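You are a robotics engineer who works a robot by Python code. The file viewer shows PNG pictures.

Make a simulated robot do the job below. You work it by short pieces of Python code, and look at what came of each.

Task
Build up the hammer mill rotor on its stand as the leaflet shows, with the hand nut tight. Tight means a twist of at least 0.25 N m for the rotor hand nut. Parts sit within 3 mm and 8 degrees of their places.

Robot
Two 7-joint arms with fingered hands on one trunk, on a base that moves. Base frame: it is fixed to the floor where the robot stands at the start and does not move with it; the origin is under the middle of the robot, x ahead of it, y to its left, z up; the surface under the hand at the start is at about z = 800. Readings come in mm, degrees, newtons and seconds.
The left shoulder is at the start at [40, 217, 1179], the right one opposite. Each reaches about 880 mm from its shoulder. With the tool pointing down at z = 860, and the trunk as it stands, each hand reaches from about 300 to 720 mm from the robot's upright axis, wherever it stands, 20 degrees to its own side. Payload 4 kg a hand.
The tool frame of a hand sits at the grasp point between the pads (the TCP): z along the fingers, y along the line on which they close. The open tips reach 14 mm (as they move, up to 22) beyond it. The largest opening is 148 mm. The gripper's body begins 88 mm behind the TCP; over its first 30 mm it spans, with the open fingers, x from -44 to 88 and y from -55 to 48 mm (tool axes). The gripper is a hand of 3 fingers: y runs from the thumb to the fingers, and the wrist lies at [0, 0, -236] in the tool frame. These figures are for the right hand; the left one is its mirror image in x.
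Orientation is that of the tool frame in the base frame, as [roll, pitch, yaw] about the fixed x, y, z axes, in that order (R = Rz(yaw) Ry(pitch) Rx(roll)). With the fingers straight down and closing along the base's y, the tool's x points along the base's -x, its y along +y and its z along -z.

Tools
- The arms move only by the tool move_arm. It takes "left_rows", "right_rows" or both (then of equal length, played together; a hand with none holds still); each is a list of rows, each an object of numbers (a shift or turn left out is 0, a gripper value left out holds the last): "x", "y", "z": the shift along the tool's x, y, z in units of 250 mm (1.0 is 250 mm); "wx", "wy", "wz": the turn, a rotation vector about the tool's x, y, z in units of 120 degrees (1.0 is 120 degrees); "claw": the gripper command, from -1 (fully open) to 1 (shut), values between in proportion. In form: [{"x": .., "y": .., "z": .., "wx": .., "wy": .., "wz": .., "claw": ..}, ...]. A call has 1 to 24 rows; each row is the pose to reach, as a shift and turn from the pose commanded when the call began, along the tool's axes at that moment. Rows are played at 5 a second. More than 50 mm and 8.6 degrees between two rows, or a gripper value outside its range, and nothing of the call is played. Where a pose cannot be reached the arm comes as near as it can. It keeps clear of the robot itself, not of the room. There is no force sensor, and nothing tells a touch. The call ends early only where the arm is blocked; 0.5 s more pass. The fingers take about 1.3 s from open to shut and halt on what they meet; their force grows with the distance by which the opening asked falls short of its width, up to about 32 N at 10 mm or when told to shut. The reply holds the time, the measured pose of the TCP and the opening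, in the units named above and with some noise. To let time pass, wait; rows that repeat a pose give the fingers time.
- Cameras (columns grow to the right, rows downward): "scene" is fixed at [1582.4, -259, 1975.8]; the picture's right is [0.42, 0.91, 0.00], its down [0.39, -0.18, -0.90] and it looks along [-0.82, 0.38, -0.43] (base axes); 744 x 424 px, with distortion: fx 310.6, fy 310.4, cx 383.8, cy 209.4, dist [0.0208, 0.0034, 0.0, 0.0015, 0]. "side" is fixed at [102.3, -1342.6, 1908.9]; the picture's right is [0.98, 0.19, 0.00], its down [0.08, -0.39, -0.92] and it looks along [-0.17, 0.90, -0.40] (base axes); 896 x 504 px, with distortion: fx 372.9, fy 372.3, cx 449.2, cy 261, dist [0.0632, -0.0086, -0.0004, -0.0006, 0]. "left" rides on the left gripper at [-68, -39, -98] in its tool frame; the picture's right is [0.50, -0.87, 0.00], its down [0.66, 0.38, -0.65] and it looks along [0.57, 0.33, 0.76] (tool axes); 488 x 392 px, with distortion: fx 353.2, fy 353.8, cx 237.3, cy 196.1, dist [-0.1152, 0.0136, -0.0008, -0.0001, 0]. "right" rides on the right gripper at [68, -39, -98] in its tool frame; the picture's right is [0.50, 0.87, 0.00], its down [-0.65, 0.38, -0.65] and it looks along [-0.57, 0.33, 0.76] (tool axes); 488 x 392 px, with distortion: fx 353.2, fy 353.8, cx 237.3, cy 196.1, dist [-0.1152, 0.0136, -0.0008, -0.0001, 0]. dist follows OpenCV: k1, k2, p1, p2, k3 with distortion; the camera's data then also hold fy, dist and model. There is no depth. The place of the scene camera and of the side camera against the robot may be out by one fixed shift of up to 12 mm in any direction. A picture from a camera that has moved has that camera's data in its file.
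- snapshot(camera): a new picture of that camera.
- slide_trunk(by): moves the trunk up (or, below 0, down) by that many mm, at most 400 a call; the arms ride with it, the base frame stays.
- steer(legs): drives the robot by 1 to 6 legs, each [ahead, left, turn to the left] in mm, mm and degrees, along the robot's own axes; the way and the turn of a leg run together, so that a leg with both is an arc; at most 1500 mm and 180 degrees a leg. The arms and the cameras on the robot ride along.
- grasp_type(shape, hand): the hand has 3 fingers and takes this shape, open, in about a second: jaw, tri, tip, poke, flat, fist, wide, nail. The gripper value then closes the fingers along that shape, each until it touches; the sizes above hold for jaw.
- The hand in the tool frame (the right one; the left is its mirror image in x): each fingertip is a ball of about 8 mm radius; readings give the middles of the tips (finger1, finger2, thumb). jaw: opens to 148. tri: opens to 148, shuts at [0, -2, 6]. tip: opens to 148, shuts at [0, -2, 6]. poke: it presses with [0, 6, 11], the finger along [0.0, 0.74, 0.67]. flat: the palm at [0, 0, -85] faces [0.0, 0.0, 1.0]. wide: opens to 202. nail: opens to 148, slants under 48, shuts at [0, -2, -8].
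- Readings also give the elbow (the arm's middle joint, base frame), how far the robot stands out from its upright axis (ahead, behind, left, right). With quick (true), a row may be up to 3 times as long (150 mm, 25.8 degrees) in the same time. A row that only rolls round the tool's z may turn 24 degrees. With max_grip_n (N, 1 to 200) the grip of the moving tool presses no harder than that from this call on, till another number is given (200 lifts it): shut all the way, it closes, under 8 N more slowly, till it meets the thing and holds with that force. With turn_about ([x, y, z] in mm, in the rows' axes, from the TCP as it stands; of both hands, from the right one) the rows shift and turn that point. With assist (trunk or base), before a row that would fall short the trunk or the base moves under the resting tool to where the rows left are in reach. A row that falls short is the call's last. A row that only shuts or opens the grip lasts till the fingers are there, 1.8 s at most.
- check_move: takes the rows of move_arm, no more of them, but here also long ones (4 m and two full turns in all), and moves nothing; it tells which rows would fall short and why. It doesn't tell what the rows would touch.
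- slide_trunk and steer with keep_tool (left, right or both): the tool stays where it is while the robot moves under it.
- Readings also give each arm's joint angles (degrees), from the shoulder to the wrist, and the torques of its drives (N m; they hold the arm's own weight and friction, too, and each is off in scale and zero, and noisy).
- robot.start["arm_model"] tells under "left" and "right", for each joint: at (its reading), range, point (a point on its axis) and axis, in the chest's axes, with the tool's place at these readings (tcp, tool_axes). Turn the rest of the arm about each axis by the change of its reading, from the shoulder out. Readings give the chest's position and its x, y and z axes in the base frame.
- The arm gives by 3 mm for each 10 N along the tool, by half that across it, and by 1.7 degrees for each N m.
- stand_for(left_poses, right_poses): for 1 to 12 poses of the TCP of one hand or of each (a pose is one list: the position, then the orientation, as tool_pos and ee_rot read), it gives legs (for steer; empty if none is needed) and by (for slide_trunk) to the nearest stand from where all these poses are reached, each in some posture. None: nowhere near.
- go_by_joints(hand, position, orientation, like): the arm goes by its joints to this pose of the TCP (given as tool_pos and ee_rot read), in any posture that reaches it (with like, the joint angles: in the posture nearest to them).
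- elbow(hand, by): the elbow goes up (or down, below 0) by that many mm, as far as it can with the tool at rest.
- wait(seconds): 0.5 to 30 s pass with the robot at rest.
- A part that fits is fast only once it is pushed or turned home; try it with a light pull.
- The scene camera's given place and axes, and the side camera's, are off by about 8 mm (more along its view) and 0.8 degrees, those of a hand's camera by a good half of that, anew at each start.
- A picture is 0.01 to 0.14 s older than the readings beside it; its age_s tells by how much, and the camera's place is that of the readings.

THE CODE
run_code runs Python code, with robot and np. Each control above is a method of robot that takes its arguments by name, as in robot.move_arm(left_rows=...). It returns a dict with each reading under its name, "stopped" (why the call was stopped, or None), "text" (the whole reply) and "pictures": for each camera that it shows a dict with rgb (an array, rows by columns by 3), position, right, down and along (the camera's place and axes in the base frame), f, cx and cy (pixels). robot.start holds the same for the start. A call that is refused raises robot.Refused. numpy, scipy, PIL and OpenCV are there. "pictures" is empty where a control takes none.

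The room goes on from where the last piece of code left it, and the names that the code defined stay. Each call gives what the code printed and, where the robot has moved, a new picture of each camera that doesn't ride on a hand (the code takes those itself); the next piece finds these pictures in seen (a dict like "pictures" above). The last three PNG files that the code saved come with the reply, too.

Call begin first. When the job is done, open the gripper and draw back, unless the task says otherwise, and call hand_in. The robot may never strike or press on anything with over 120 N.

Request:
begin()

```text
The code runs in /workdir/runs/start0.
time_s: 0.0
left_tool_pos: [340.0, 298.2, 1115.2]
left_ee_rot: [-180.0, 0.0, -180.0]
left_opening: 147.8
left_shape: jaw
left_fingertips: [[-71.0, 40.3, 5.7], [70.8, 41.5, 5.8], [-0.2, -81.7, 6.2]]
left_joint angles: [105.9, 62.7, -71.6, 126.5, -120.3, 143.6, -76.8]
left_joint torques: [11.23, -1.67, 4.4, -2.2, -0.04, -0.01, -0.04]
left_elbow: [220.6, 529.4, 1240.1]
right_tool_pos: [379.2, -52.9, 1178.5]
right_ee_rot: [180.0, -0.1, -180.0]
right_opening: 147.8
right_shape: jaw
right_fingertips: [[70.2, 40.8, 6.0], [-70.8, 40.8, 6.4], [-0.4, -82.4, 5.0]]
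right_joint angles: [113.9, 20.7, -74.5, 105.9, -110.2, 133.2, 133.1]
right_joint torques: [13.88, -0.18, 5.4, -2.92, 0.07, 0.2, -0.1]
right_elbow: [355.7, -321.4, 1327.6]
trunk travel left (down, up): [-350.0, 156.0]
robot x, y, heading: [3.7, -2.7, -0.1]
stands out: [462.0, 276.0, 600.0, 382.0]
chest position: [4.7, 1.5, 1178.9]
chest axes: [[1.0, 0.0, -0.0039], [0.0, 1.0, -0.0012], [0.0039, 0.0012, 1.0]]
at 0 s; pictures: scene, side
```

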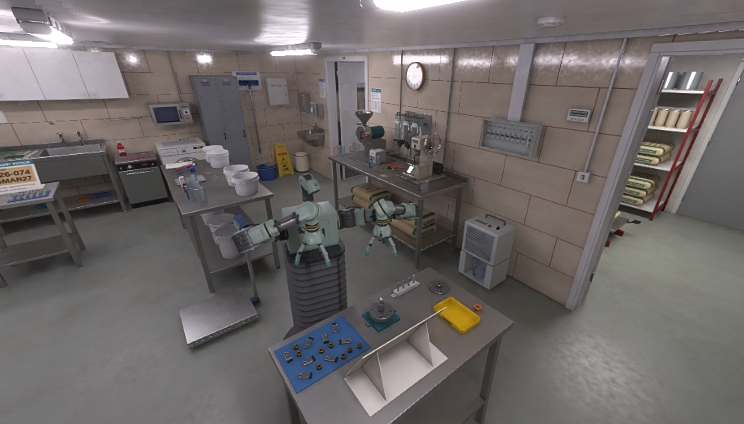

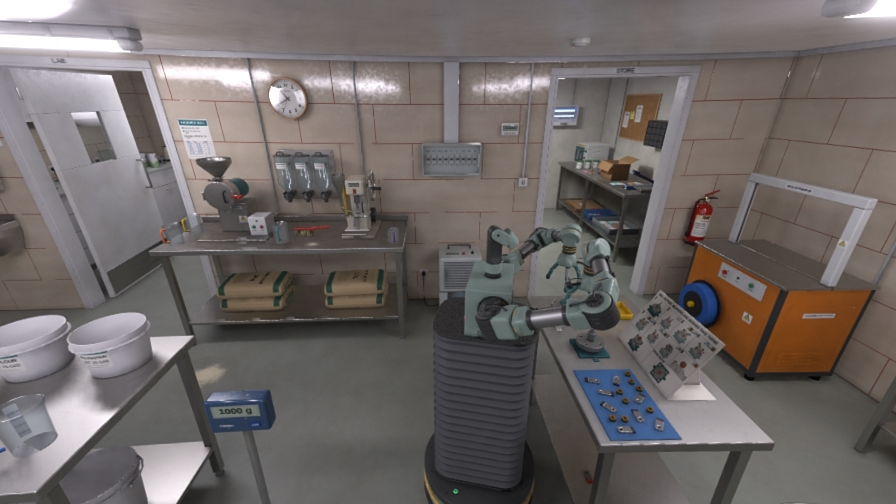

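```python
from PIL import Image
import cv2, json
print(robot.start.keys())
print(robot.start["arm_model"])
def save(p,name,scale=1):
    im=Image.fromarray(p['rgb'])
    if scale!=1: im=im.resize((int(im.width*scale),int(im.height*scale)),Image.LANCZOS)
    im.save(name)
for c in ['left','right']:
    r=robot.snapshot(camera=c)
    p=r['pictures'][c]
    print({k:v for k,v in p.items() if k!='rgb'})
    save(p,c+'.png',2)
print(r['text'])
im=Image.fromarray(robot.start['pictures']['scene']['rgb']).crop((260,250,520,424)).resize((1300,870),Image.LANCZOS); im.save('sc.png')
```

```text
dict_keys(['stopped', 'text', 'time_s', 'left_tool_pos', 'left_ee_rot', 'left_opening', 'left_shape', 'left_fingertips', 'left_joint angles', 'left_joint torques', 'left_elbow', 'right_tool_pos', 'right_ee_rot', 'right_opening', 'right_shape', 'right_fingertips', 'right_joint angles', 'right_joint torques', 'right_elbow', 'trunk travel left (down, up)', 'robot x, y, heading', 'stands out', 'chest position', 'chest axes', 'pictures', 'arm_model'])
{'left': {'at': [105.92, 62.65, -71.62, 126.48, -120.27, 143.61, -76.76], 'range': [[-66.0, 170.0], [-23.0, 147.0], [-147.0, 147.0], [2.0, 144.0], [-164.0, 164.0], [-164.0, 164.0], [-172.0, 172.0]], 'point': [[35.4, 145.0, 1.1], [35.4, 215.1, 1.2], [83.7, 312.4, 15.3], [218.2, 526.4, 64.4], [270.1, 461.9, 108.7], [330.2, 295.8, 175.7], [330.6, 295.9, 120.7]], 'axis': [[0.0, -1.0, -0.0012], [-0.2781, -0.0012, 0.9606], [-0.4413, -0.8881, -0.1288], [0.5329, -0.1438, -0.8339], [-0.3182, 0.8791, -0.355], [0.1946, 0.8423, 0.5026], [-0.0076, -0.0011, 1.0]], 'slides': [False, False, False, False, False, False, False], 'tcp': [332.0, 296.1, -60.0], 'tool_axes': [[-1.0, 0.0001, -0.0076], [0.0001, 1.0, 0.0011], [0.0076, 0.0011, -1.0]]}, 'right': {'at': [113.87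, 20.74, -74.5, 105.95, -110.22, 133.23, 133.11], 'range': [[-66.0, 170.0], [-23.0, 147.0], [-147.0, 147.0], [2.0, 144.0], [-164.0, 164.0], [-164.0, 164.0], [-172.0, 172.0]], 'point': [[35.4, -147.8, 0.8], [35.4, -218.0, 0.7], [128.9, -256.8, 42.5], [353.3, -320.4, 151.5], [376.1, -237.6, 189.3], [368.5, -55.6, 239.3], [368.9, -55.5, 184.3]], 'axis': [[0.0, -1.0, -0.0012], [0.4082, 0.0011, -0.9129], [0.8537, -0.3546, 0.3813], [-0.4797, -0.2509, 0.8408], [-0.0399, 0.9635, 0.2648], [-0.5886, 0.633, -0.5029], [0.0065, 0.0017, -1.0]], 'slides': [False, False, False, False, False, False, False], 'tcp': [370.1, -55.2, 3.6], 'tool_axes': [[-1.0, -0.0002, -0.0065], [-0.0002, 1.0, 0.0017], [0.0065, 0.0017, -1.0]]}}
{'position': array([ 409.8,  259.8, 1211.9]), 'right': array([-0.5015, -0.8652,  0.0013]), 'down': array([-0.6543,  0.3802,  0.6537]), 'along': array([-0.566 ,  0.3271, -0.7567]), 'f': 353.2, 'cx': 237.3, 'cy': 196.1, 'fy': 353.8, 'dist': array([-1.152e-01,  1.360e-02, -8.000e-04, -1.000e-04,  0.000e+00]), 'model': 'radial', 'age_s': 0.052}
{'position': array([ 312.3,  -93.9, 1275.8]), 'right': array([-5.013e-01,  8.652e-01, -4.000e-04]), 'down': array([0.6553, 0.3799, 0.6529]), 'along': array([ 0.5651,  0.3271, -0.7574]), 'f': 353.2, 'cx': 237.3, 'cy': 196.1, 'fy': 353.8, 'dist': array([-1.152e-01,  1.360e-02, -8.000e-04, -1.000e-04,  0.000e+00]), 'model': 'radial', 'age_s': 0.031}
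taken
at 0 s; pictures: left.png, right.png, sc.png
```

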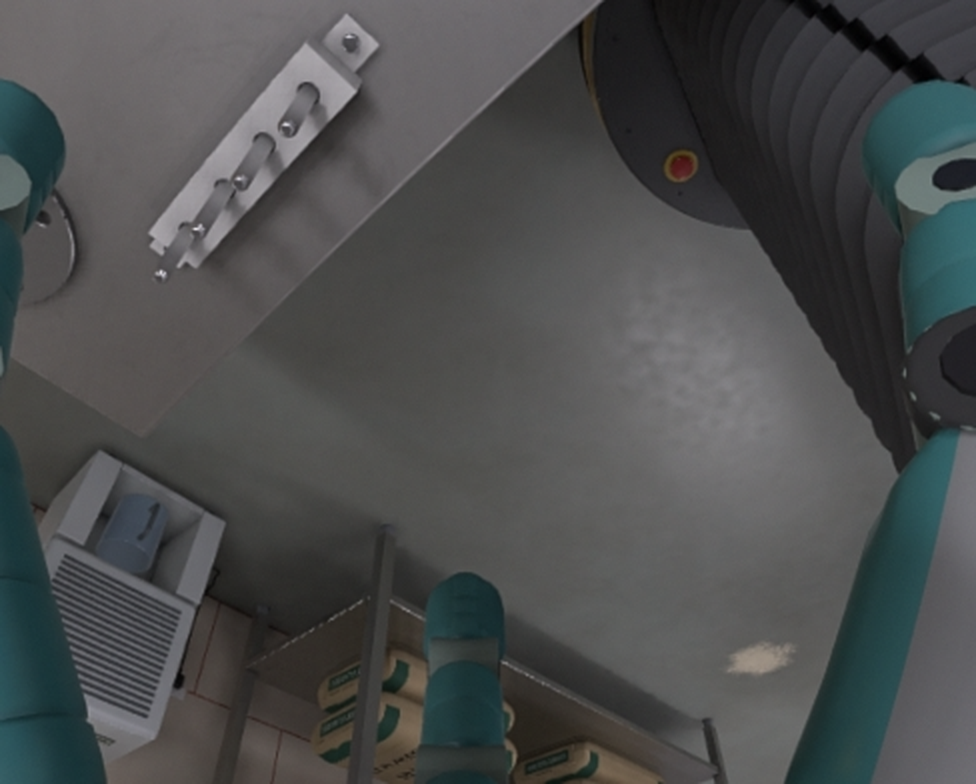

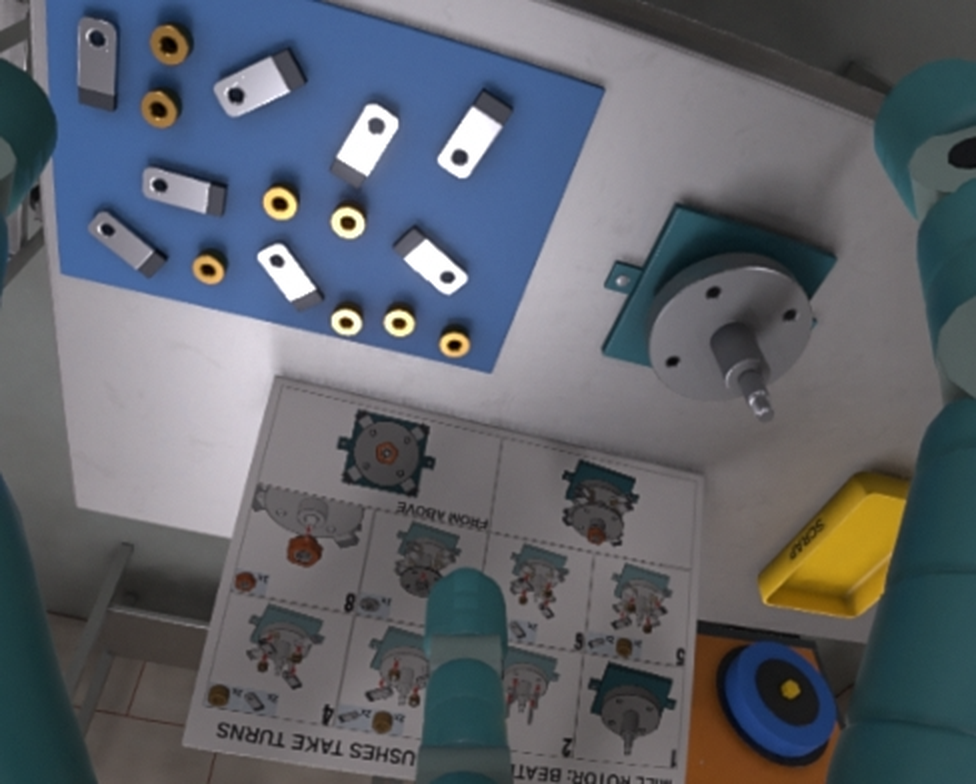

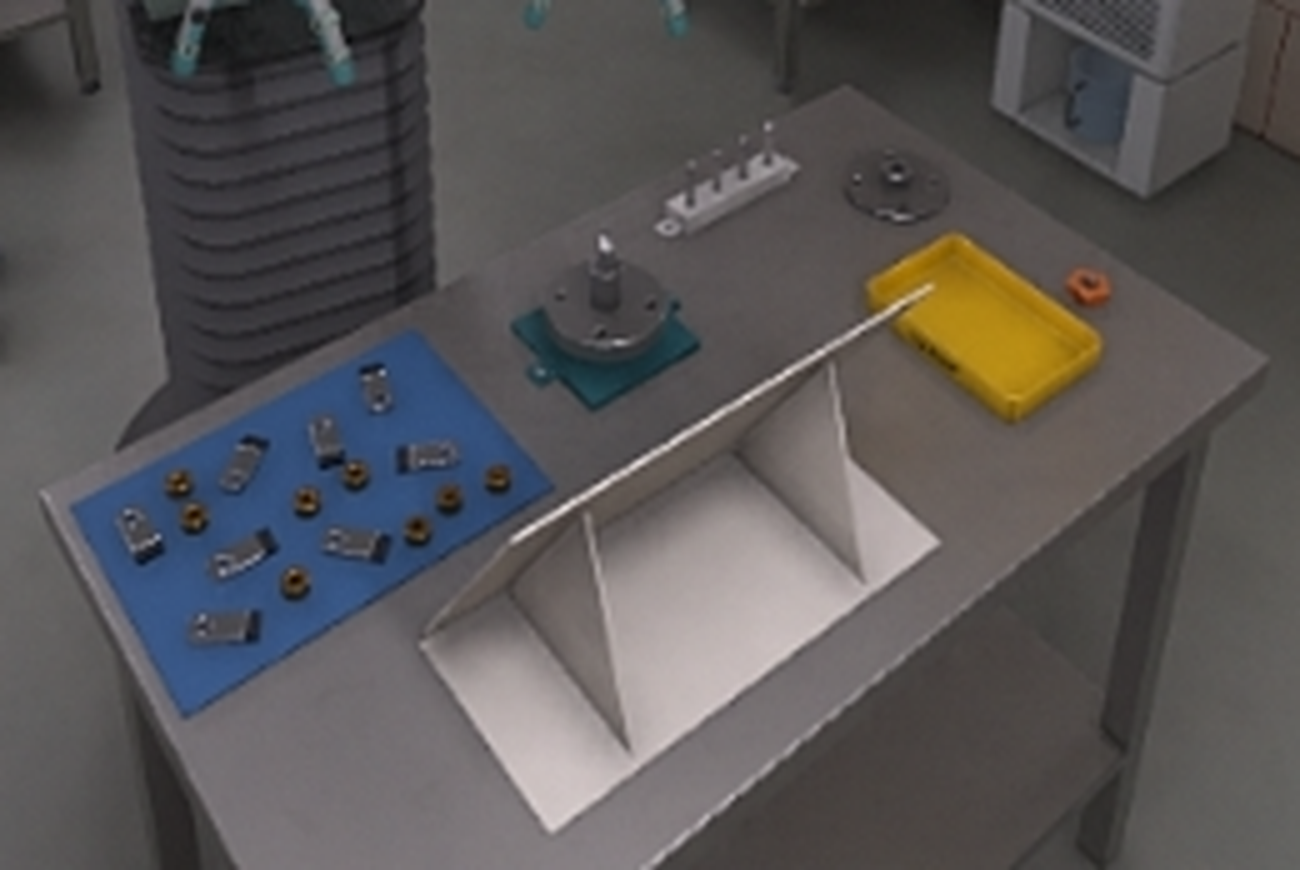

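```python
from scipy.spatial.transform import Rotation as Rot, Slerp
import time
S={'r':robot.start}
def upd(r):
    if 'left_tool_pos' in r: S['r']=r
    return r
def Rm(e): return Rot.from_euler('xyz',e,degrees=True).as_matrix()
def eul(R): return Rot.from_matrix(R).as_euler('xyz',degrees=True)
def pose(h):
    r=S['r']; return np.array(r[h+'_tool_pos'],float), Rm(r[h+'_ee_rot'])
def Kd(p):
    K=np.array([[p['f'],0,p['cx']],[0,p.get('fy',p['f']),p['cy']],[0,0,1]]); return K,np.array(p['dist'],float)
def camR(p):
    M=np.stack([p['right'],p['down'],p['along']],1).astype(float)
    U,_,Vt=np.linalg.svd(M); return U@Vt
def ray(p,uv):
    K,d=Kd(p)
    n=cv2.undistortPointsIter(np.array(uv,float).reshape(-1,1,2),K,d,None,None,(3,50,1e-9)).reshape(-1,2)
    v=np.c_[n,np.ones(len(n))]@camR(p).T
    return v/np.linalg.norm(v,axis=1,keepdims=True)
def onz(p,uv,z):
    v=ray(p,uv); o=np.array(p['position'],float)
    return o+v*((z-o[2])/v[:,2])[:,None]
def proj(p,X):
    K,d=Kd(p); X=np.array(X,float).reshape(-1,3)
    Xc=(X-np.array(p['position'],float))@camR(p)
    uv,_=cv2.projectPoints(Xc,np.zeros(3),np.zeros(3),K,d)
    return uv.reshape(-1,2)
def snap(c):
    r=robot.snapshot(camera=c); return r['pictures'][c]
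pr=snap('right'); pl=snap('left')
np.set_printoptions(precision=1,suppress=True,linewidth=160)
print(onz(pr,np.array([[278,378],[703,475],[603,88],[492,372],[62,272],[678,205],[835,257],[603,354]])/2,800))
print(onz(pl,np.array([[350,42],[175,250],[140,435],[600,0],[40,245]])/2,800))
ps=robot.start['pictures']['scene']
print(onz(ps,np.array([[40,490],[850,88],[1268,358],[420,648],[555,830],[940,545],[895,190],[1088,290],[985,330]])/5+[260,250],800))
```

```text
[[ 740.   -46.7  800. ]
 [ 647.1  365.1  800. ]
 [ 395.5   52.2  800. ]
 [ 639.7  113.   800. ]
 [ 723.9 -240.5  800. ]
 [ 435.6  150.   800. ]
 [ 403.7  286.8  800. ]
 [ 575.2  184.8  800. ]]
[[356.8 369.4 800. ]
 [311.5 548.5 800. ]
 [201.3 703.5 800. ]
 [307.6 240.8 800. ]
 [364.9 627.7 800. ]]
[[ 449.8 -313.4  800. ]
 [ 243.3  680.4  800. ]
 [ 796.1  815.3  800. ]
 [ 742.2  -50.   800. ]
 [ 919.6   -5.   800. ]
 [ 839.3  392.   800. ]
 [ 430.3  621.7  800. ]
 [ 648.   715.8  800. ]
 [ 649.7  582.6  800. ]]
at 0 s; pictures: none, as the robot has not moved
```

```python
def tri(obs):
    A=np.zeros((3,3)); b=np.zeros(3)
    for p,uv in obs:
        v=ray(p,[uv])[0]; M=np.eye(3)-np.outer(v,v); A+=M; b+=M@np.array(p['position'],float)
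    X=np.linalg.solve(A,b)
    return X,[np.round(proj(p,X)[0]-uv,1) for p,uv in obs]
pd_=robot.start['pictures']['side']
print(tri([(ps,np.array([512,542])/5+[260,250]),(pd_,np.array([724,345.])),(pr,np.array([184,746])/2)]))
print(tri([(ps,np.array([933,287])/5+[260,250]),(pd_,np.array([660,290.]))]))
print(tri([(ps,np.array([603,237])/5+[260,250]),(pr,np.array([764,413])/2)]))
im=Image.fromarray(pd_['rgb']).crop((540,270,790,460)).resize((1250,950),Image.LANCZOS); im.save('sd.png')
```

```text
(array([ 874.5,  -13.3, 1066.8]), [array([-0.2, -3. ]), array([3.3, 2.1]), array([ 3.7, -1.3])])
(array([ 784.6,  401.5, 1060.8]), [array([ 0.8, -3.5]), array([1.5, 2.9])])
(array([489.6, 231.5, 926.6]), [array([ 0.5, -0.8]), array([-2.9, -1.8])])
at 0 s; pictures: sd.png
```

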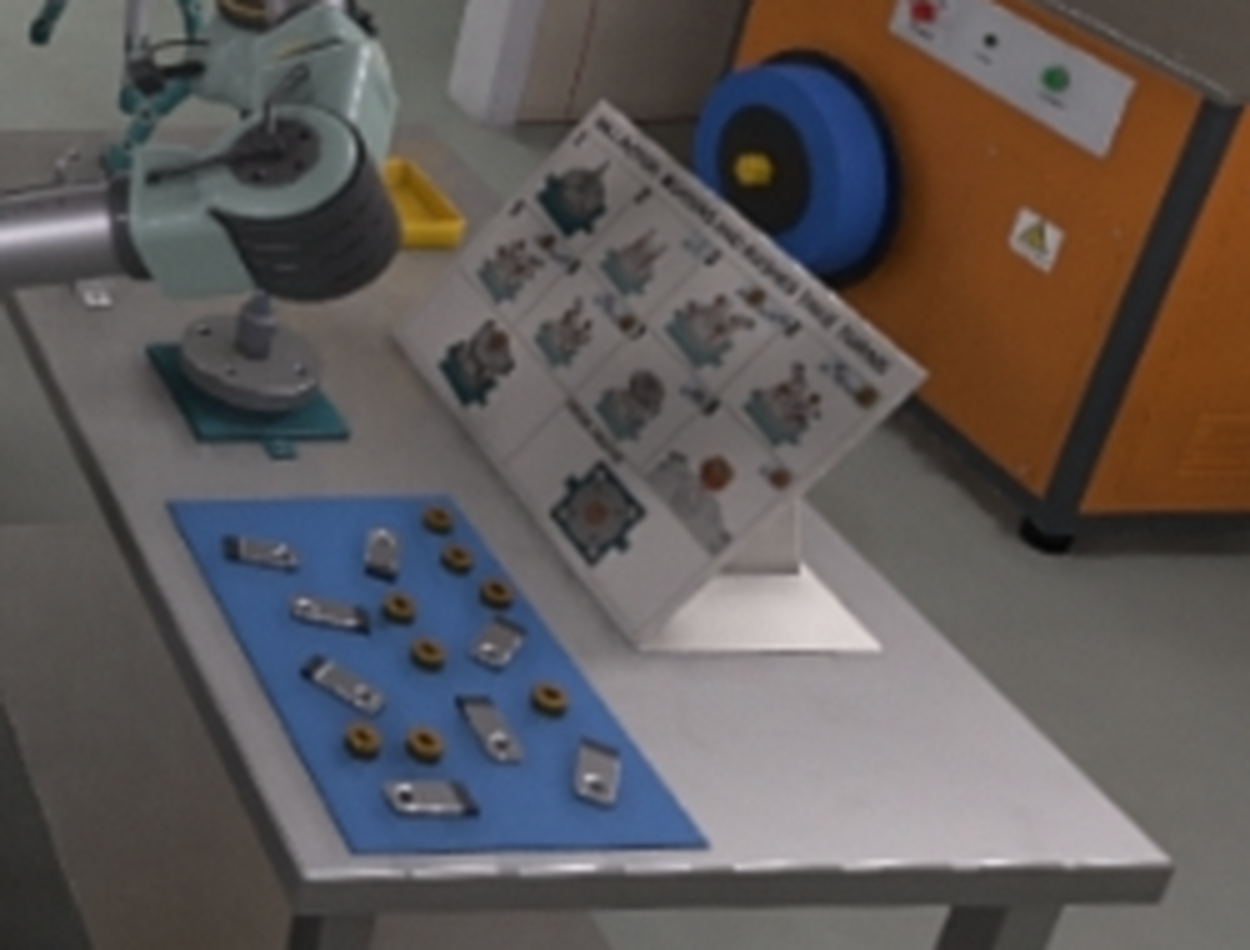

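```python
CMD={h:pose(h) for h in ('left','right')}
def resync(h): CMD[h]=pose(h)
def mkrow(P0,R0,P,R,claw=None):
    d=R0.T@(np.array(P,float)-P0)/250; w=Rot.from_matrix(R0.T@R).as_rotvec(degrees=True)/120
    row=dict(x=float(d[0]),y=float(d[1]),z=float(d[2]),wx=float(w[0]),wy=float(w[1]),wz=float(w[2]))
    if claw is not None: row['claw']=float(claw)
    return row
def interp(P0,R0,P1,R1,step=40,astep=7.5):
    P1=np.array(P1,float)
    rv=Rot.from_matrix(R0.T@R1).as_rotvec()
    n=max(1,int(np.ceil(np.linalg.norm(P1-P0)/step)),int(np.ceil(np.degrees(np.linalg.norm(rv))/astep)))
    return [(P0+(P1-P0)*i/n, R0@Rot.from_rotvec(rv*i/n).as_matrix()) for i in range(1,n+1)]
def play(h,path,claw=None,verbose=True,**kw):
    r=None
    for i in range(0,len(path),24):
        ch=path[i:i+24]; P0,R0=CMD[h]
        rows=[mkrow(P0,R0,q[0],q[1],q[2] if len(q)>2 else claw) for q in ch]
        r=upd(robot.move_arm(**{h+'_rows':rows},**kw))
        CMD[h]=(np.array(ch[-1][0],float),ch[-1][1])
        Pm,Rmm=pose(h); e=Pm-CMD[h][0]; ea=np.degrees(Rot.from_matrix(Rmm@CMD[h][1].T).as_rotvec())
        if r['stopped'] or np.linalg.norm(e)>12:
            print('STOPPED',r['stopped'],'err',e,ea); print(r['text']); resync(h); raise RuntimeError('stopped')
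    if verbose: print(h,'at',Pm,eul(Rmm),'err',e,ea,'open',r[h+'_opening'],'q',np.array(r[h+'_joint angles']).round())
    return r
def goto(h,P,R=None,claw=None,step=40,astep=7.5,verbose=True,**kw):
    P0,R0=CMD[h]
    if R is None: R=R0
    return play(h,interp(P0,R0,P,R,step,astep),claw,verbose,**kw)
def chk(h,poses):
    P0,R0=CMD[h]
    r=robot.check_move(**{h+'_rows':[mkrow(P0,R0,P,R) for P,R in poses]})
    return r['text']
Rdown=np.diag([-1.,1,-1])
def Rz(a): return Rot.from_euler('z',a,degrees=True).as_matrix()
def Ry(a): return Rot.from_euler('y',a,degrees=True).as_matrix()
def Rx(a): return Rot.from_euler('x',a,degrees=True).as_matrix()
def Rd(yaw): return Rz(yaw)@Rdown
CAMP={'right':np.array([68,-39,-98.]),'left':np.array([-68,-39,-98.])}
CAMA={'right':np.array([-.566,.327,.757]),'left':np.array([.566,.327,.757])}
# leaflet frame
L0=np.array([784.6,401.5,1063]); Lu=np.array([93,-412,0.]); Lu/=np.linalg.norm(Lu)
Lv=np.array([647,365,800.])-L0; Lv-=Lu*(Lv@Lu); LH=np.linalg.norm(Lv); Lv/=LH
Ln=np.cross(Lv,Lu); print(Ln,LH)
def leaf(p,u0=-10,u1=435,v0=-10,v1=310,s=3):
    uu,vv=np.meshgrid(np.arange(u0,u1,1/s),np.arange(v0,v1,1/s))
    X=L0+uu[...,None]*Lu+vv[...,None]*Lv
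    uv=proj(p,X.reshape(-1,3)).reshape(*uu.shape,2).astype(np.float32)
    return cv2.remap(p['rgb'],uv[...,0],uv[...,1],cv2.INTER_CUBIC)
Rv=Rz(12.5)@Ry(-22)@Rz(-30)@Rdown
print(Rv@CAMA['right'])
def viewpose(h,T,R,dist): return np.array(T)-R@CAMA[h]*dist-R@CAMP[h]
T=L0+Lu*300+Lv*130
P=viewpose('right',T,Rv,330); print(P)
print(chk('right',[(P,Rv)]))
```

```text
[-0.9 -0.2  0.5] 299.0097877863758
[ 0.9  0.2 -0.5]
[ 610.6   55.1 1038. ]
every row is in reach
right fingertips at the last pose, as now bent (base frame): [[559.0, 116.0, 1018.0], [686.0, 71.0, 1065.0], [590.0, -23.0, 1018.0]]
at 0 s; pictures: scene, side
```

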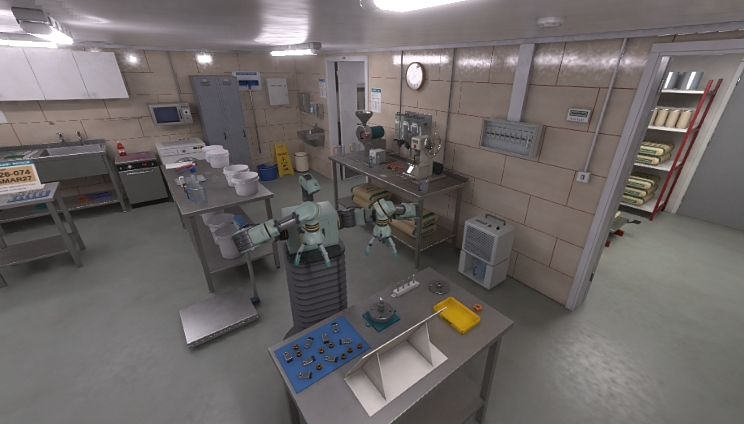

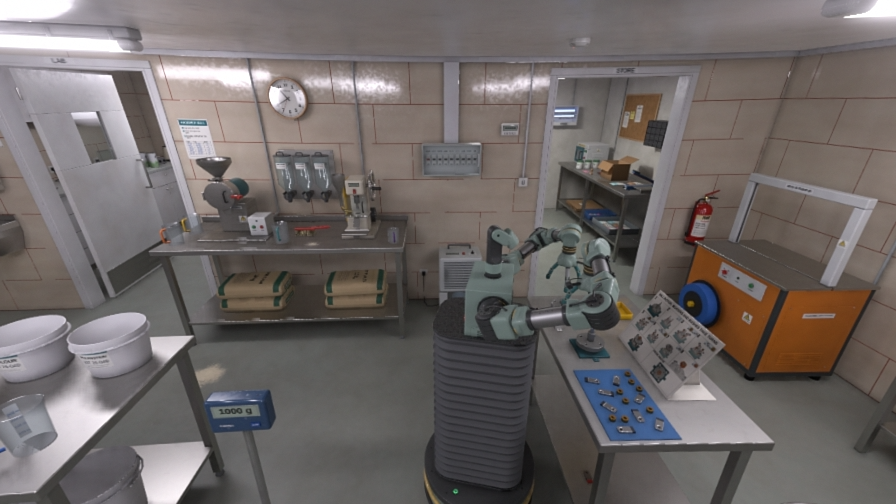

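```python
goto('right',P,Rv)
p1=snap('right')
Image.fromarray(p1['rgb'][::-1,::-1]).resize((1464,1176),Image.LANCZOS).save('a.png')
```

```text
right at [ 611.5   54.7 1038.5] [168.7  19.1 160.7] err [ 0.9 -0.4  0.5] [-0.2 -0.1  0.1] open 147.8 q [  96.    5.  -84.   76. -138.  104.  146.]
at 3 s; pictures: scene, side, a.png
```

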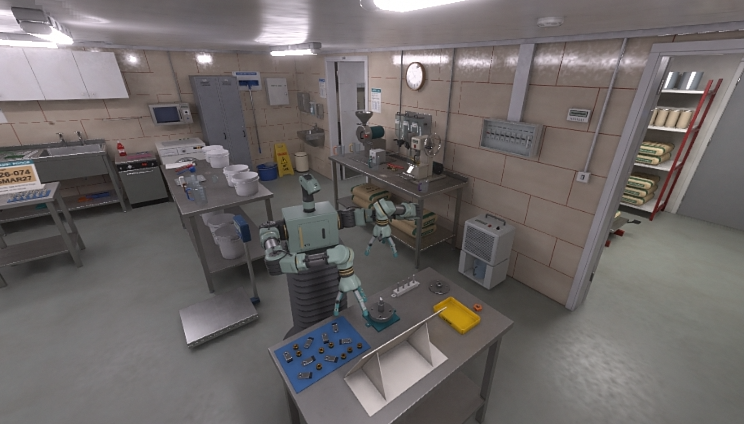

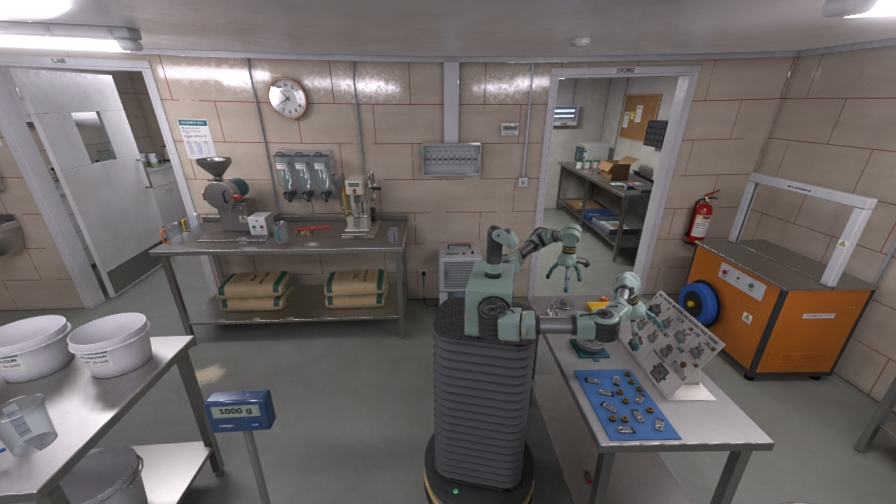

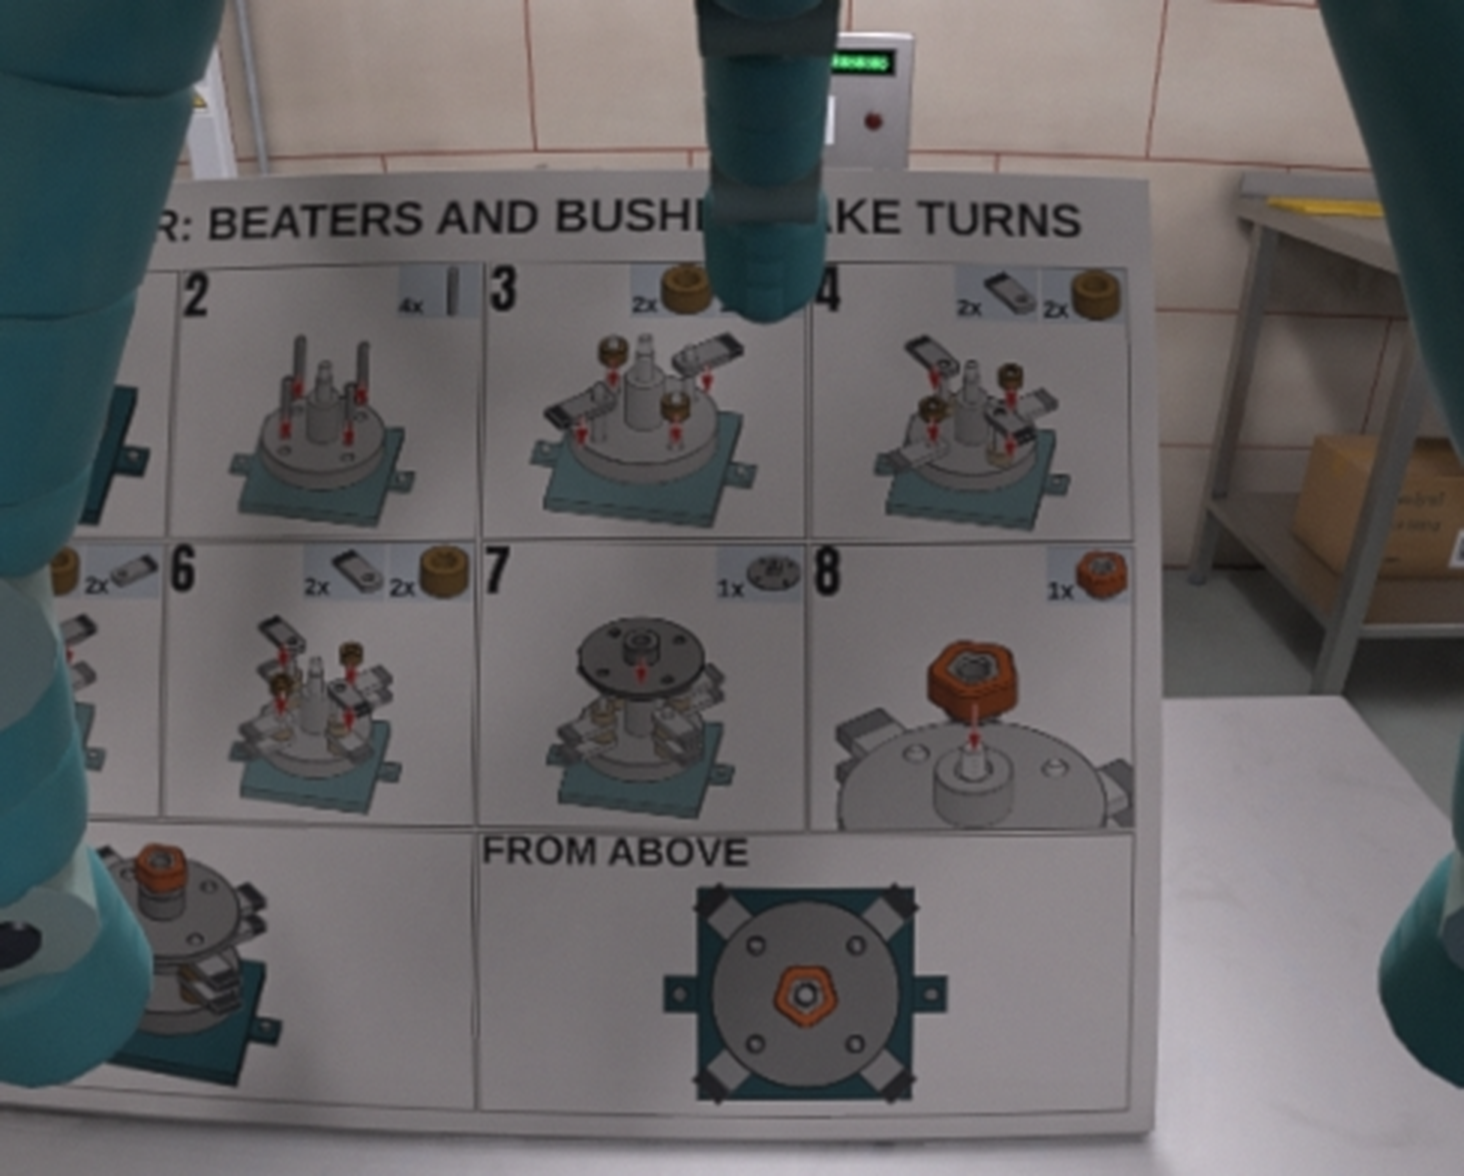

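```python
def snapavg(c,n=4):
    ps_=[snap(c) for _ in range(n)]
    p=dict(ps_[0]); p['rgb']=np.mean([q['rgb'].astype(float) for q in ps_],0).round().astype(np.uint8)
    for k in ('position','right','down','along'): p[k]=np.mean([q[k] for q in ps_],0)
    return p
def bright(a,g=1.6): return np.clip(a.astype(float)*g,0,255).astype(np.uint8)
goto('left',[280,520,1115])
LP=[]
for (u,v) in [(310,95),(200,95),(100,95)]:
    T=L0+Lu*u+Lv*v
    P=viewpose('right',T,Rv,240)
    print(chk('right',[(P,Rv)]))
    goto('right',P,Rv)
    p=snapavg('right'); LP.append(p)
    Image.fromarray(bright(p['rgb'][::-1,::-1])).resize((1464,1176),Image.LANCZOS).save('l%d.png'%len(LP))
```

```text
STOPPED None err [ 13.4 -36.4  -3.9] [-0.1  0.1  0. ]
time_s: 5.6
left_tool_pos: [293.4, 483.6, 1111.1]
left_ee_rot: [-179.9, -0.1, -180.0]
left_opening: 147.8
left_shape: jaw
left_fingertips: [[-71.0, 40.3, 5.7], [70.8, 41.5, 5.8], [-0.2, -81.7, 6.2]]
left_joint angles: [168.2, 88.0, -134.9, 115.5, -148.5, 166.0, -135.2]
left_joint torques: [5.28, -13.8, 4.89, -0.83, 0.01, 0.01, -0.03]
left_elbow: [70.1, 581.5, 1208.7]
left hand out of reach, approached as far as the arm can: row 6 (row 6: joint 1, 6 at its end (1 is at the shoulder); short by 38.0 mm and 0.0 degrees)
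right_tool_pos: [611.7, 54.6, 1038.6]
right_ee_rot: [168.7, 19.1, 160.7]
right_opening: 147.8
right_shape: jaw
right_fingertips: [[70.2, 40.8, 6.0], [-70.8, 40.8, 6.4], [-0.4, -82.4, 5.0]]
right_joint angles: [95.6, 4.9, -83.6, 75.9, -138.1, 104.4, 145.4]
right_joint torques: [18.62, 1.09, 5.78, -0.23, -0.22, -0.12, -0.21]
right_elbow: [406.2, -217.9, 1220.2]
left joints allow a turn about the tool's z of: [40.0, -300.0]
trunk travel left (down, up): [-350.0, 156.0]
robot x, y, heading: [3.7, -2.7, -0.1]
stands out: [700.0, 276.0, 649.0, 281.0]
chest position: [5.0, 4.0, 1178.6]
chest axes: [[1.0, 0.0, -0.0038], [0.0, 1.0, -0.0023], [0.0038, 0.0023, 1.0]]
Traceback (most recent call last):
  File "code6", line 8, in <module>
    goto('left',[280,520,1115])
    ~~~~^^^^^^^^^^^^^^^^^^^^^^^
  File "code4", line 29, in goto
    return play(h,interp(P0,R0,P,R,step,astep),claw,verbose,**kw)
  File "code4", line 23, in play
    print('STOPPED',r['stopped'],'err',e,ea); print(r['text']); resync(h); raise RuntimeError('stopped')
                                                                           ^^^^^^^^^^^^^^^^^^^^^^^^^^^^^
RuntimeError: stopped
at 6 s; pictures: scene, side
```

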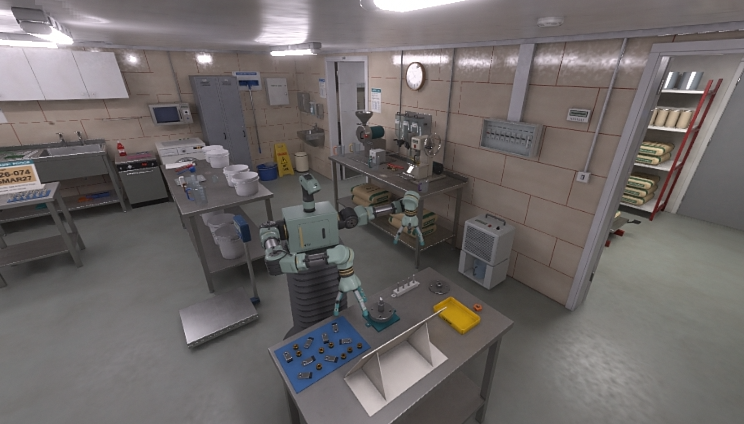

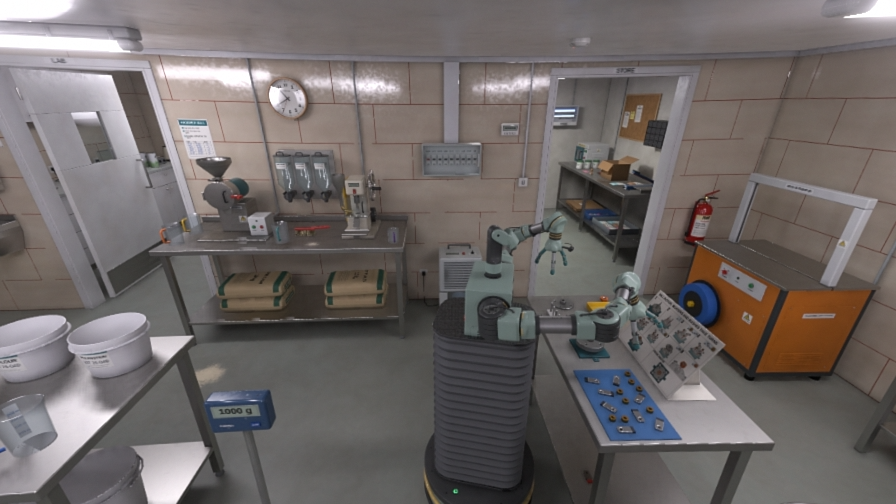

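```python
LP=[]
for (u,v) in [(310,105),(200,105),(100,105)]:
    T=L0+Lu*u+Lv*v
    P=viewpose('right',T,Rv,240)
    t=chk('right',[(P,Rv)]); print(t)
    if not t.startswith('every'): break
    goto('right',P,Rv)
    p=snapavg('right'); LP.append(p)
    Image.fromarray(bright(p['rgb'][::-1,::-1])).resize((1464,1176),Image.LANCZOS).save('l%d.png'%len(LP))
```

```text
every row is in reach
right fingertips at the last pose, as now bent (base frame): [[651.0, 126.0, 999.0], [778.0, 82.0, 1046.0], [682.0, -12.0, 999.0]]
right at [ 702.8   64.9 1019.6] [168.7  19.  160.7] err [ 0.3 -0.4  0.8] [-0.1 -0.   0.1] open 147.8 q [  94.   -9.  -82.   36. -134.   94.  125.]
right hand would fall short: row 1 (row 1: joint 2 at its end (1 is at the shoulder); short by 51.0 mm and 0.0 degrees; no clear posture reaches the last pose from here; it does with the base 100.0 mm ahead and 0.0 to the left; it does with the tool turned by [27.0, -9.0, 10.0] degrees about the base axes; with assist the robot looks for a place from which the rows are in reach)
right fingertips at the last pose, as now bent (base frame): [[627.0, 234.0, 999.0], [754.0, 189.0, 1046.0], [658.0, 95.0, 999.0]]
at 7 s; pictures: scene, side, l1.png
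```

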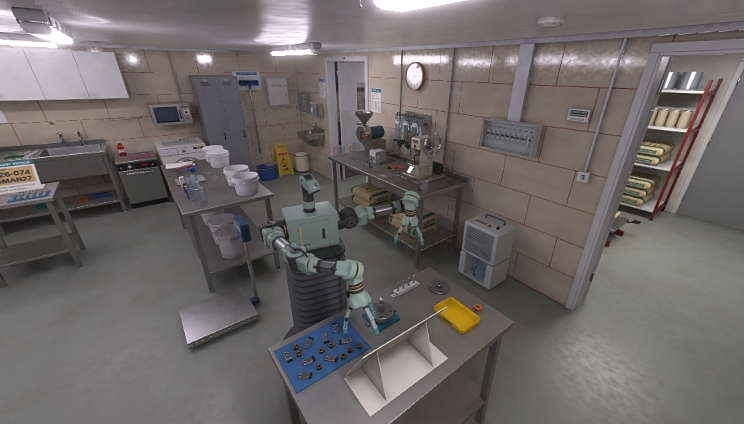

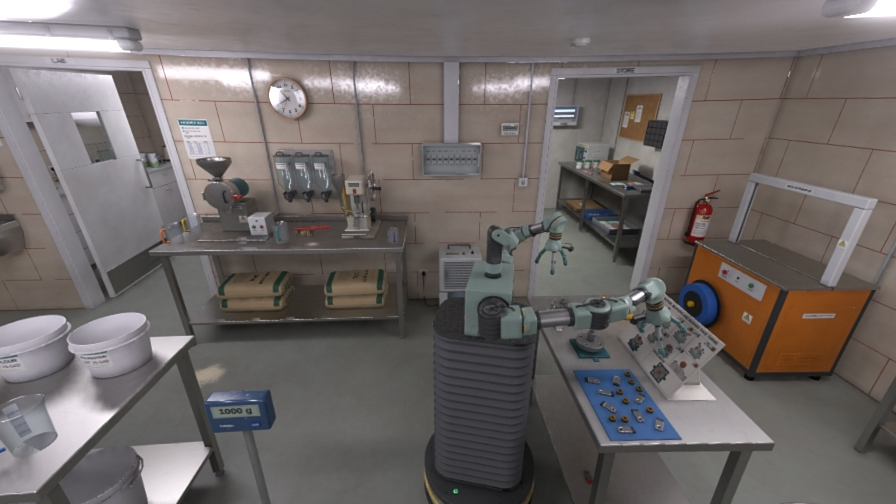

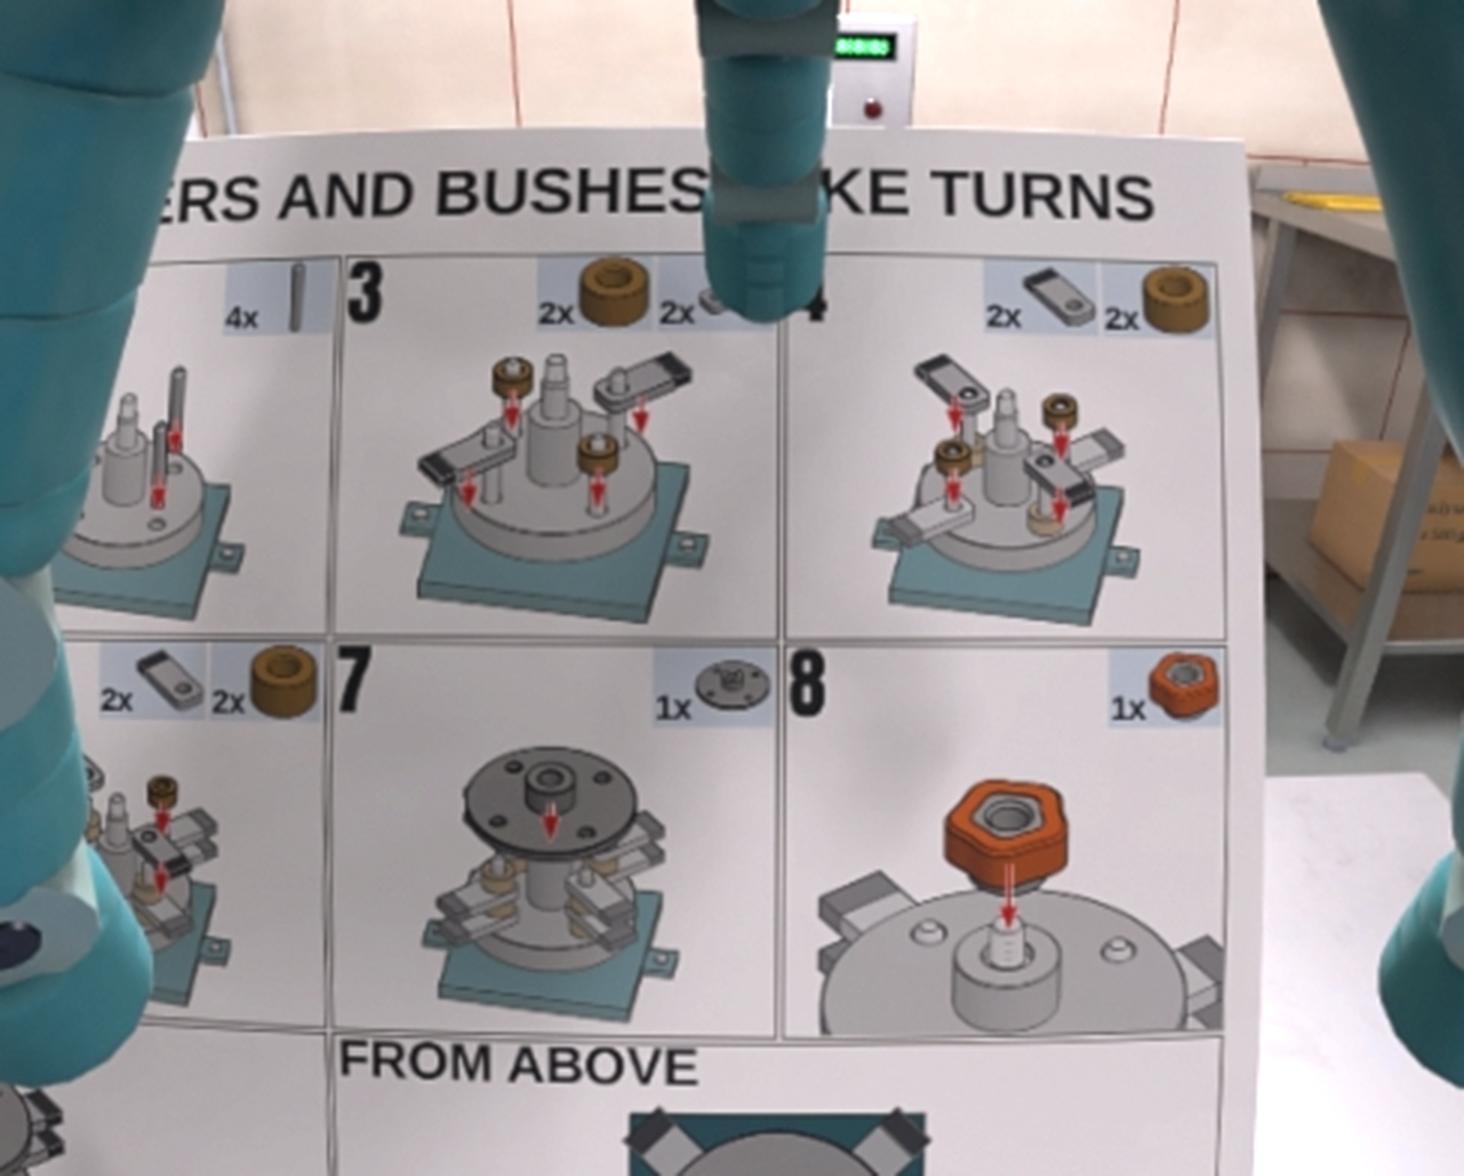

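```python
Rv2=Rz(40)@Ry(-22)@Rz(-30)@Rdown
T=L0+Lu*110+Lv*135
P=viewpose('right',T,Rv2,290); print(P)
t=chk('right',[(P,Rv2)]); print(t)
if t.startswith('every'):
    goto('right',P,Rv2)
    p=snapavg('right'); LP.append(p)
    Image.fromarray(bright(p['rgb'][::-1,::-1],1.4)).resize((1464,1176),Image.LANCZOS).save('l2.png')
    Image.fromarray(bright(leaf(p,-10,260,-10,310,4),1.4)).save('l3.png')
```

```text
[ 632.5  184.3 1015.3]
every row is in reach
right fingertips at the last pose, as now bent (base frame): [[558.0, 215.0, 996.0], [691.0, 234.0, 1042.0], [650.0, 106.0, 996.0]]
right at [ 629.9  184.5 1016.6] [ 168.8   19.  -171.9] err [-2.6  0.2  1.3] [-0.2 -0.1 -0.1] open 147.8 q [  93.  -15.  -81.   42. -128.   91.  111.]
at 9 s; pictures: scene, side, l2.png, l3.png
```

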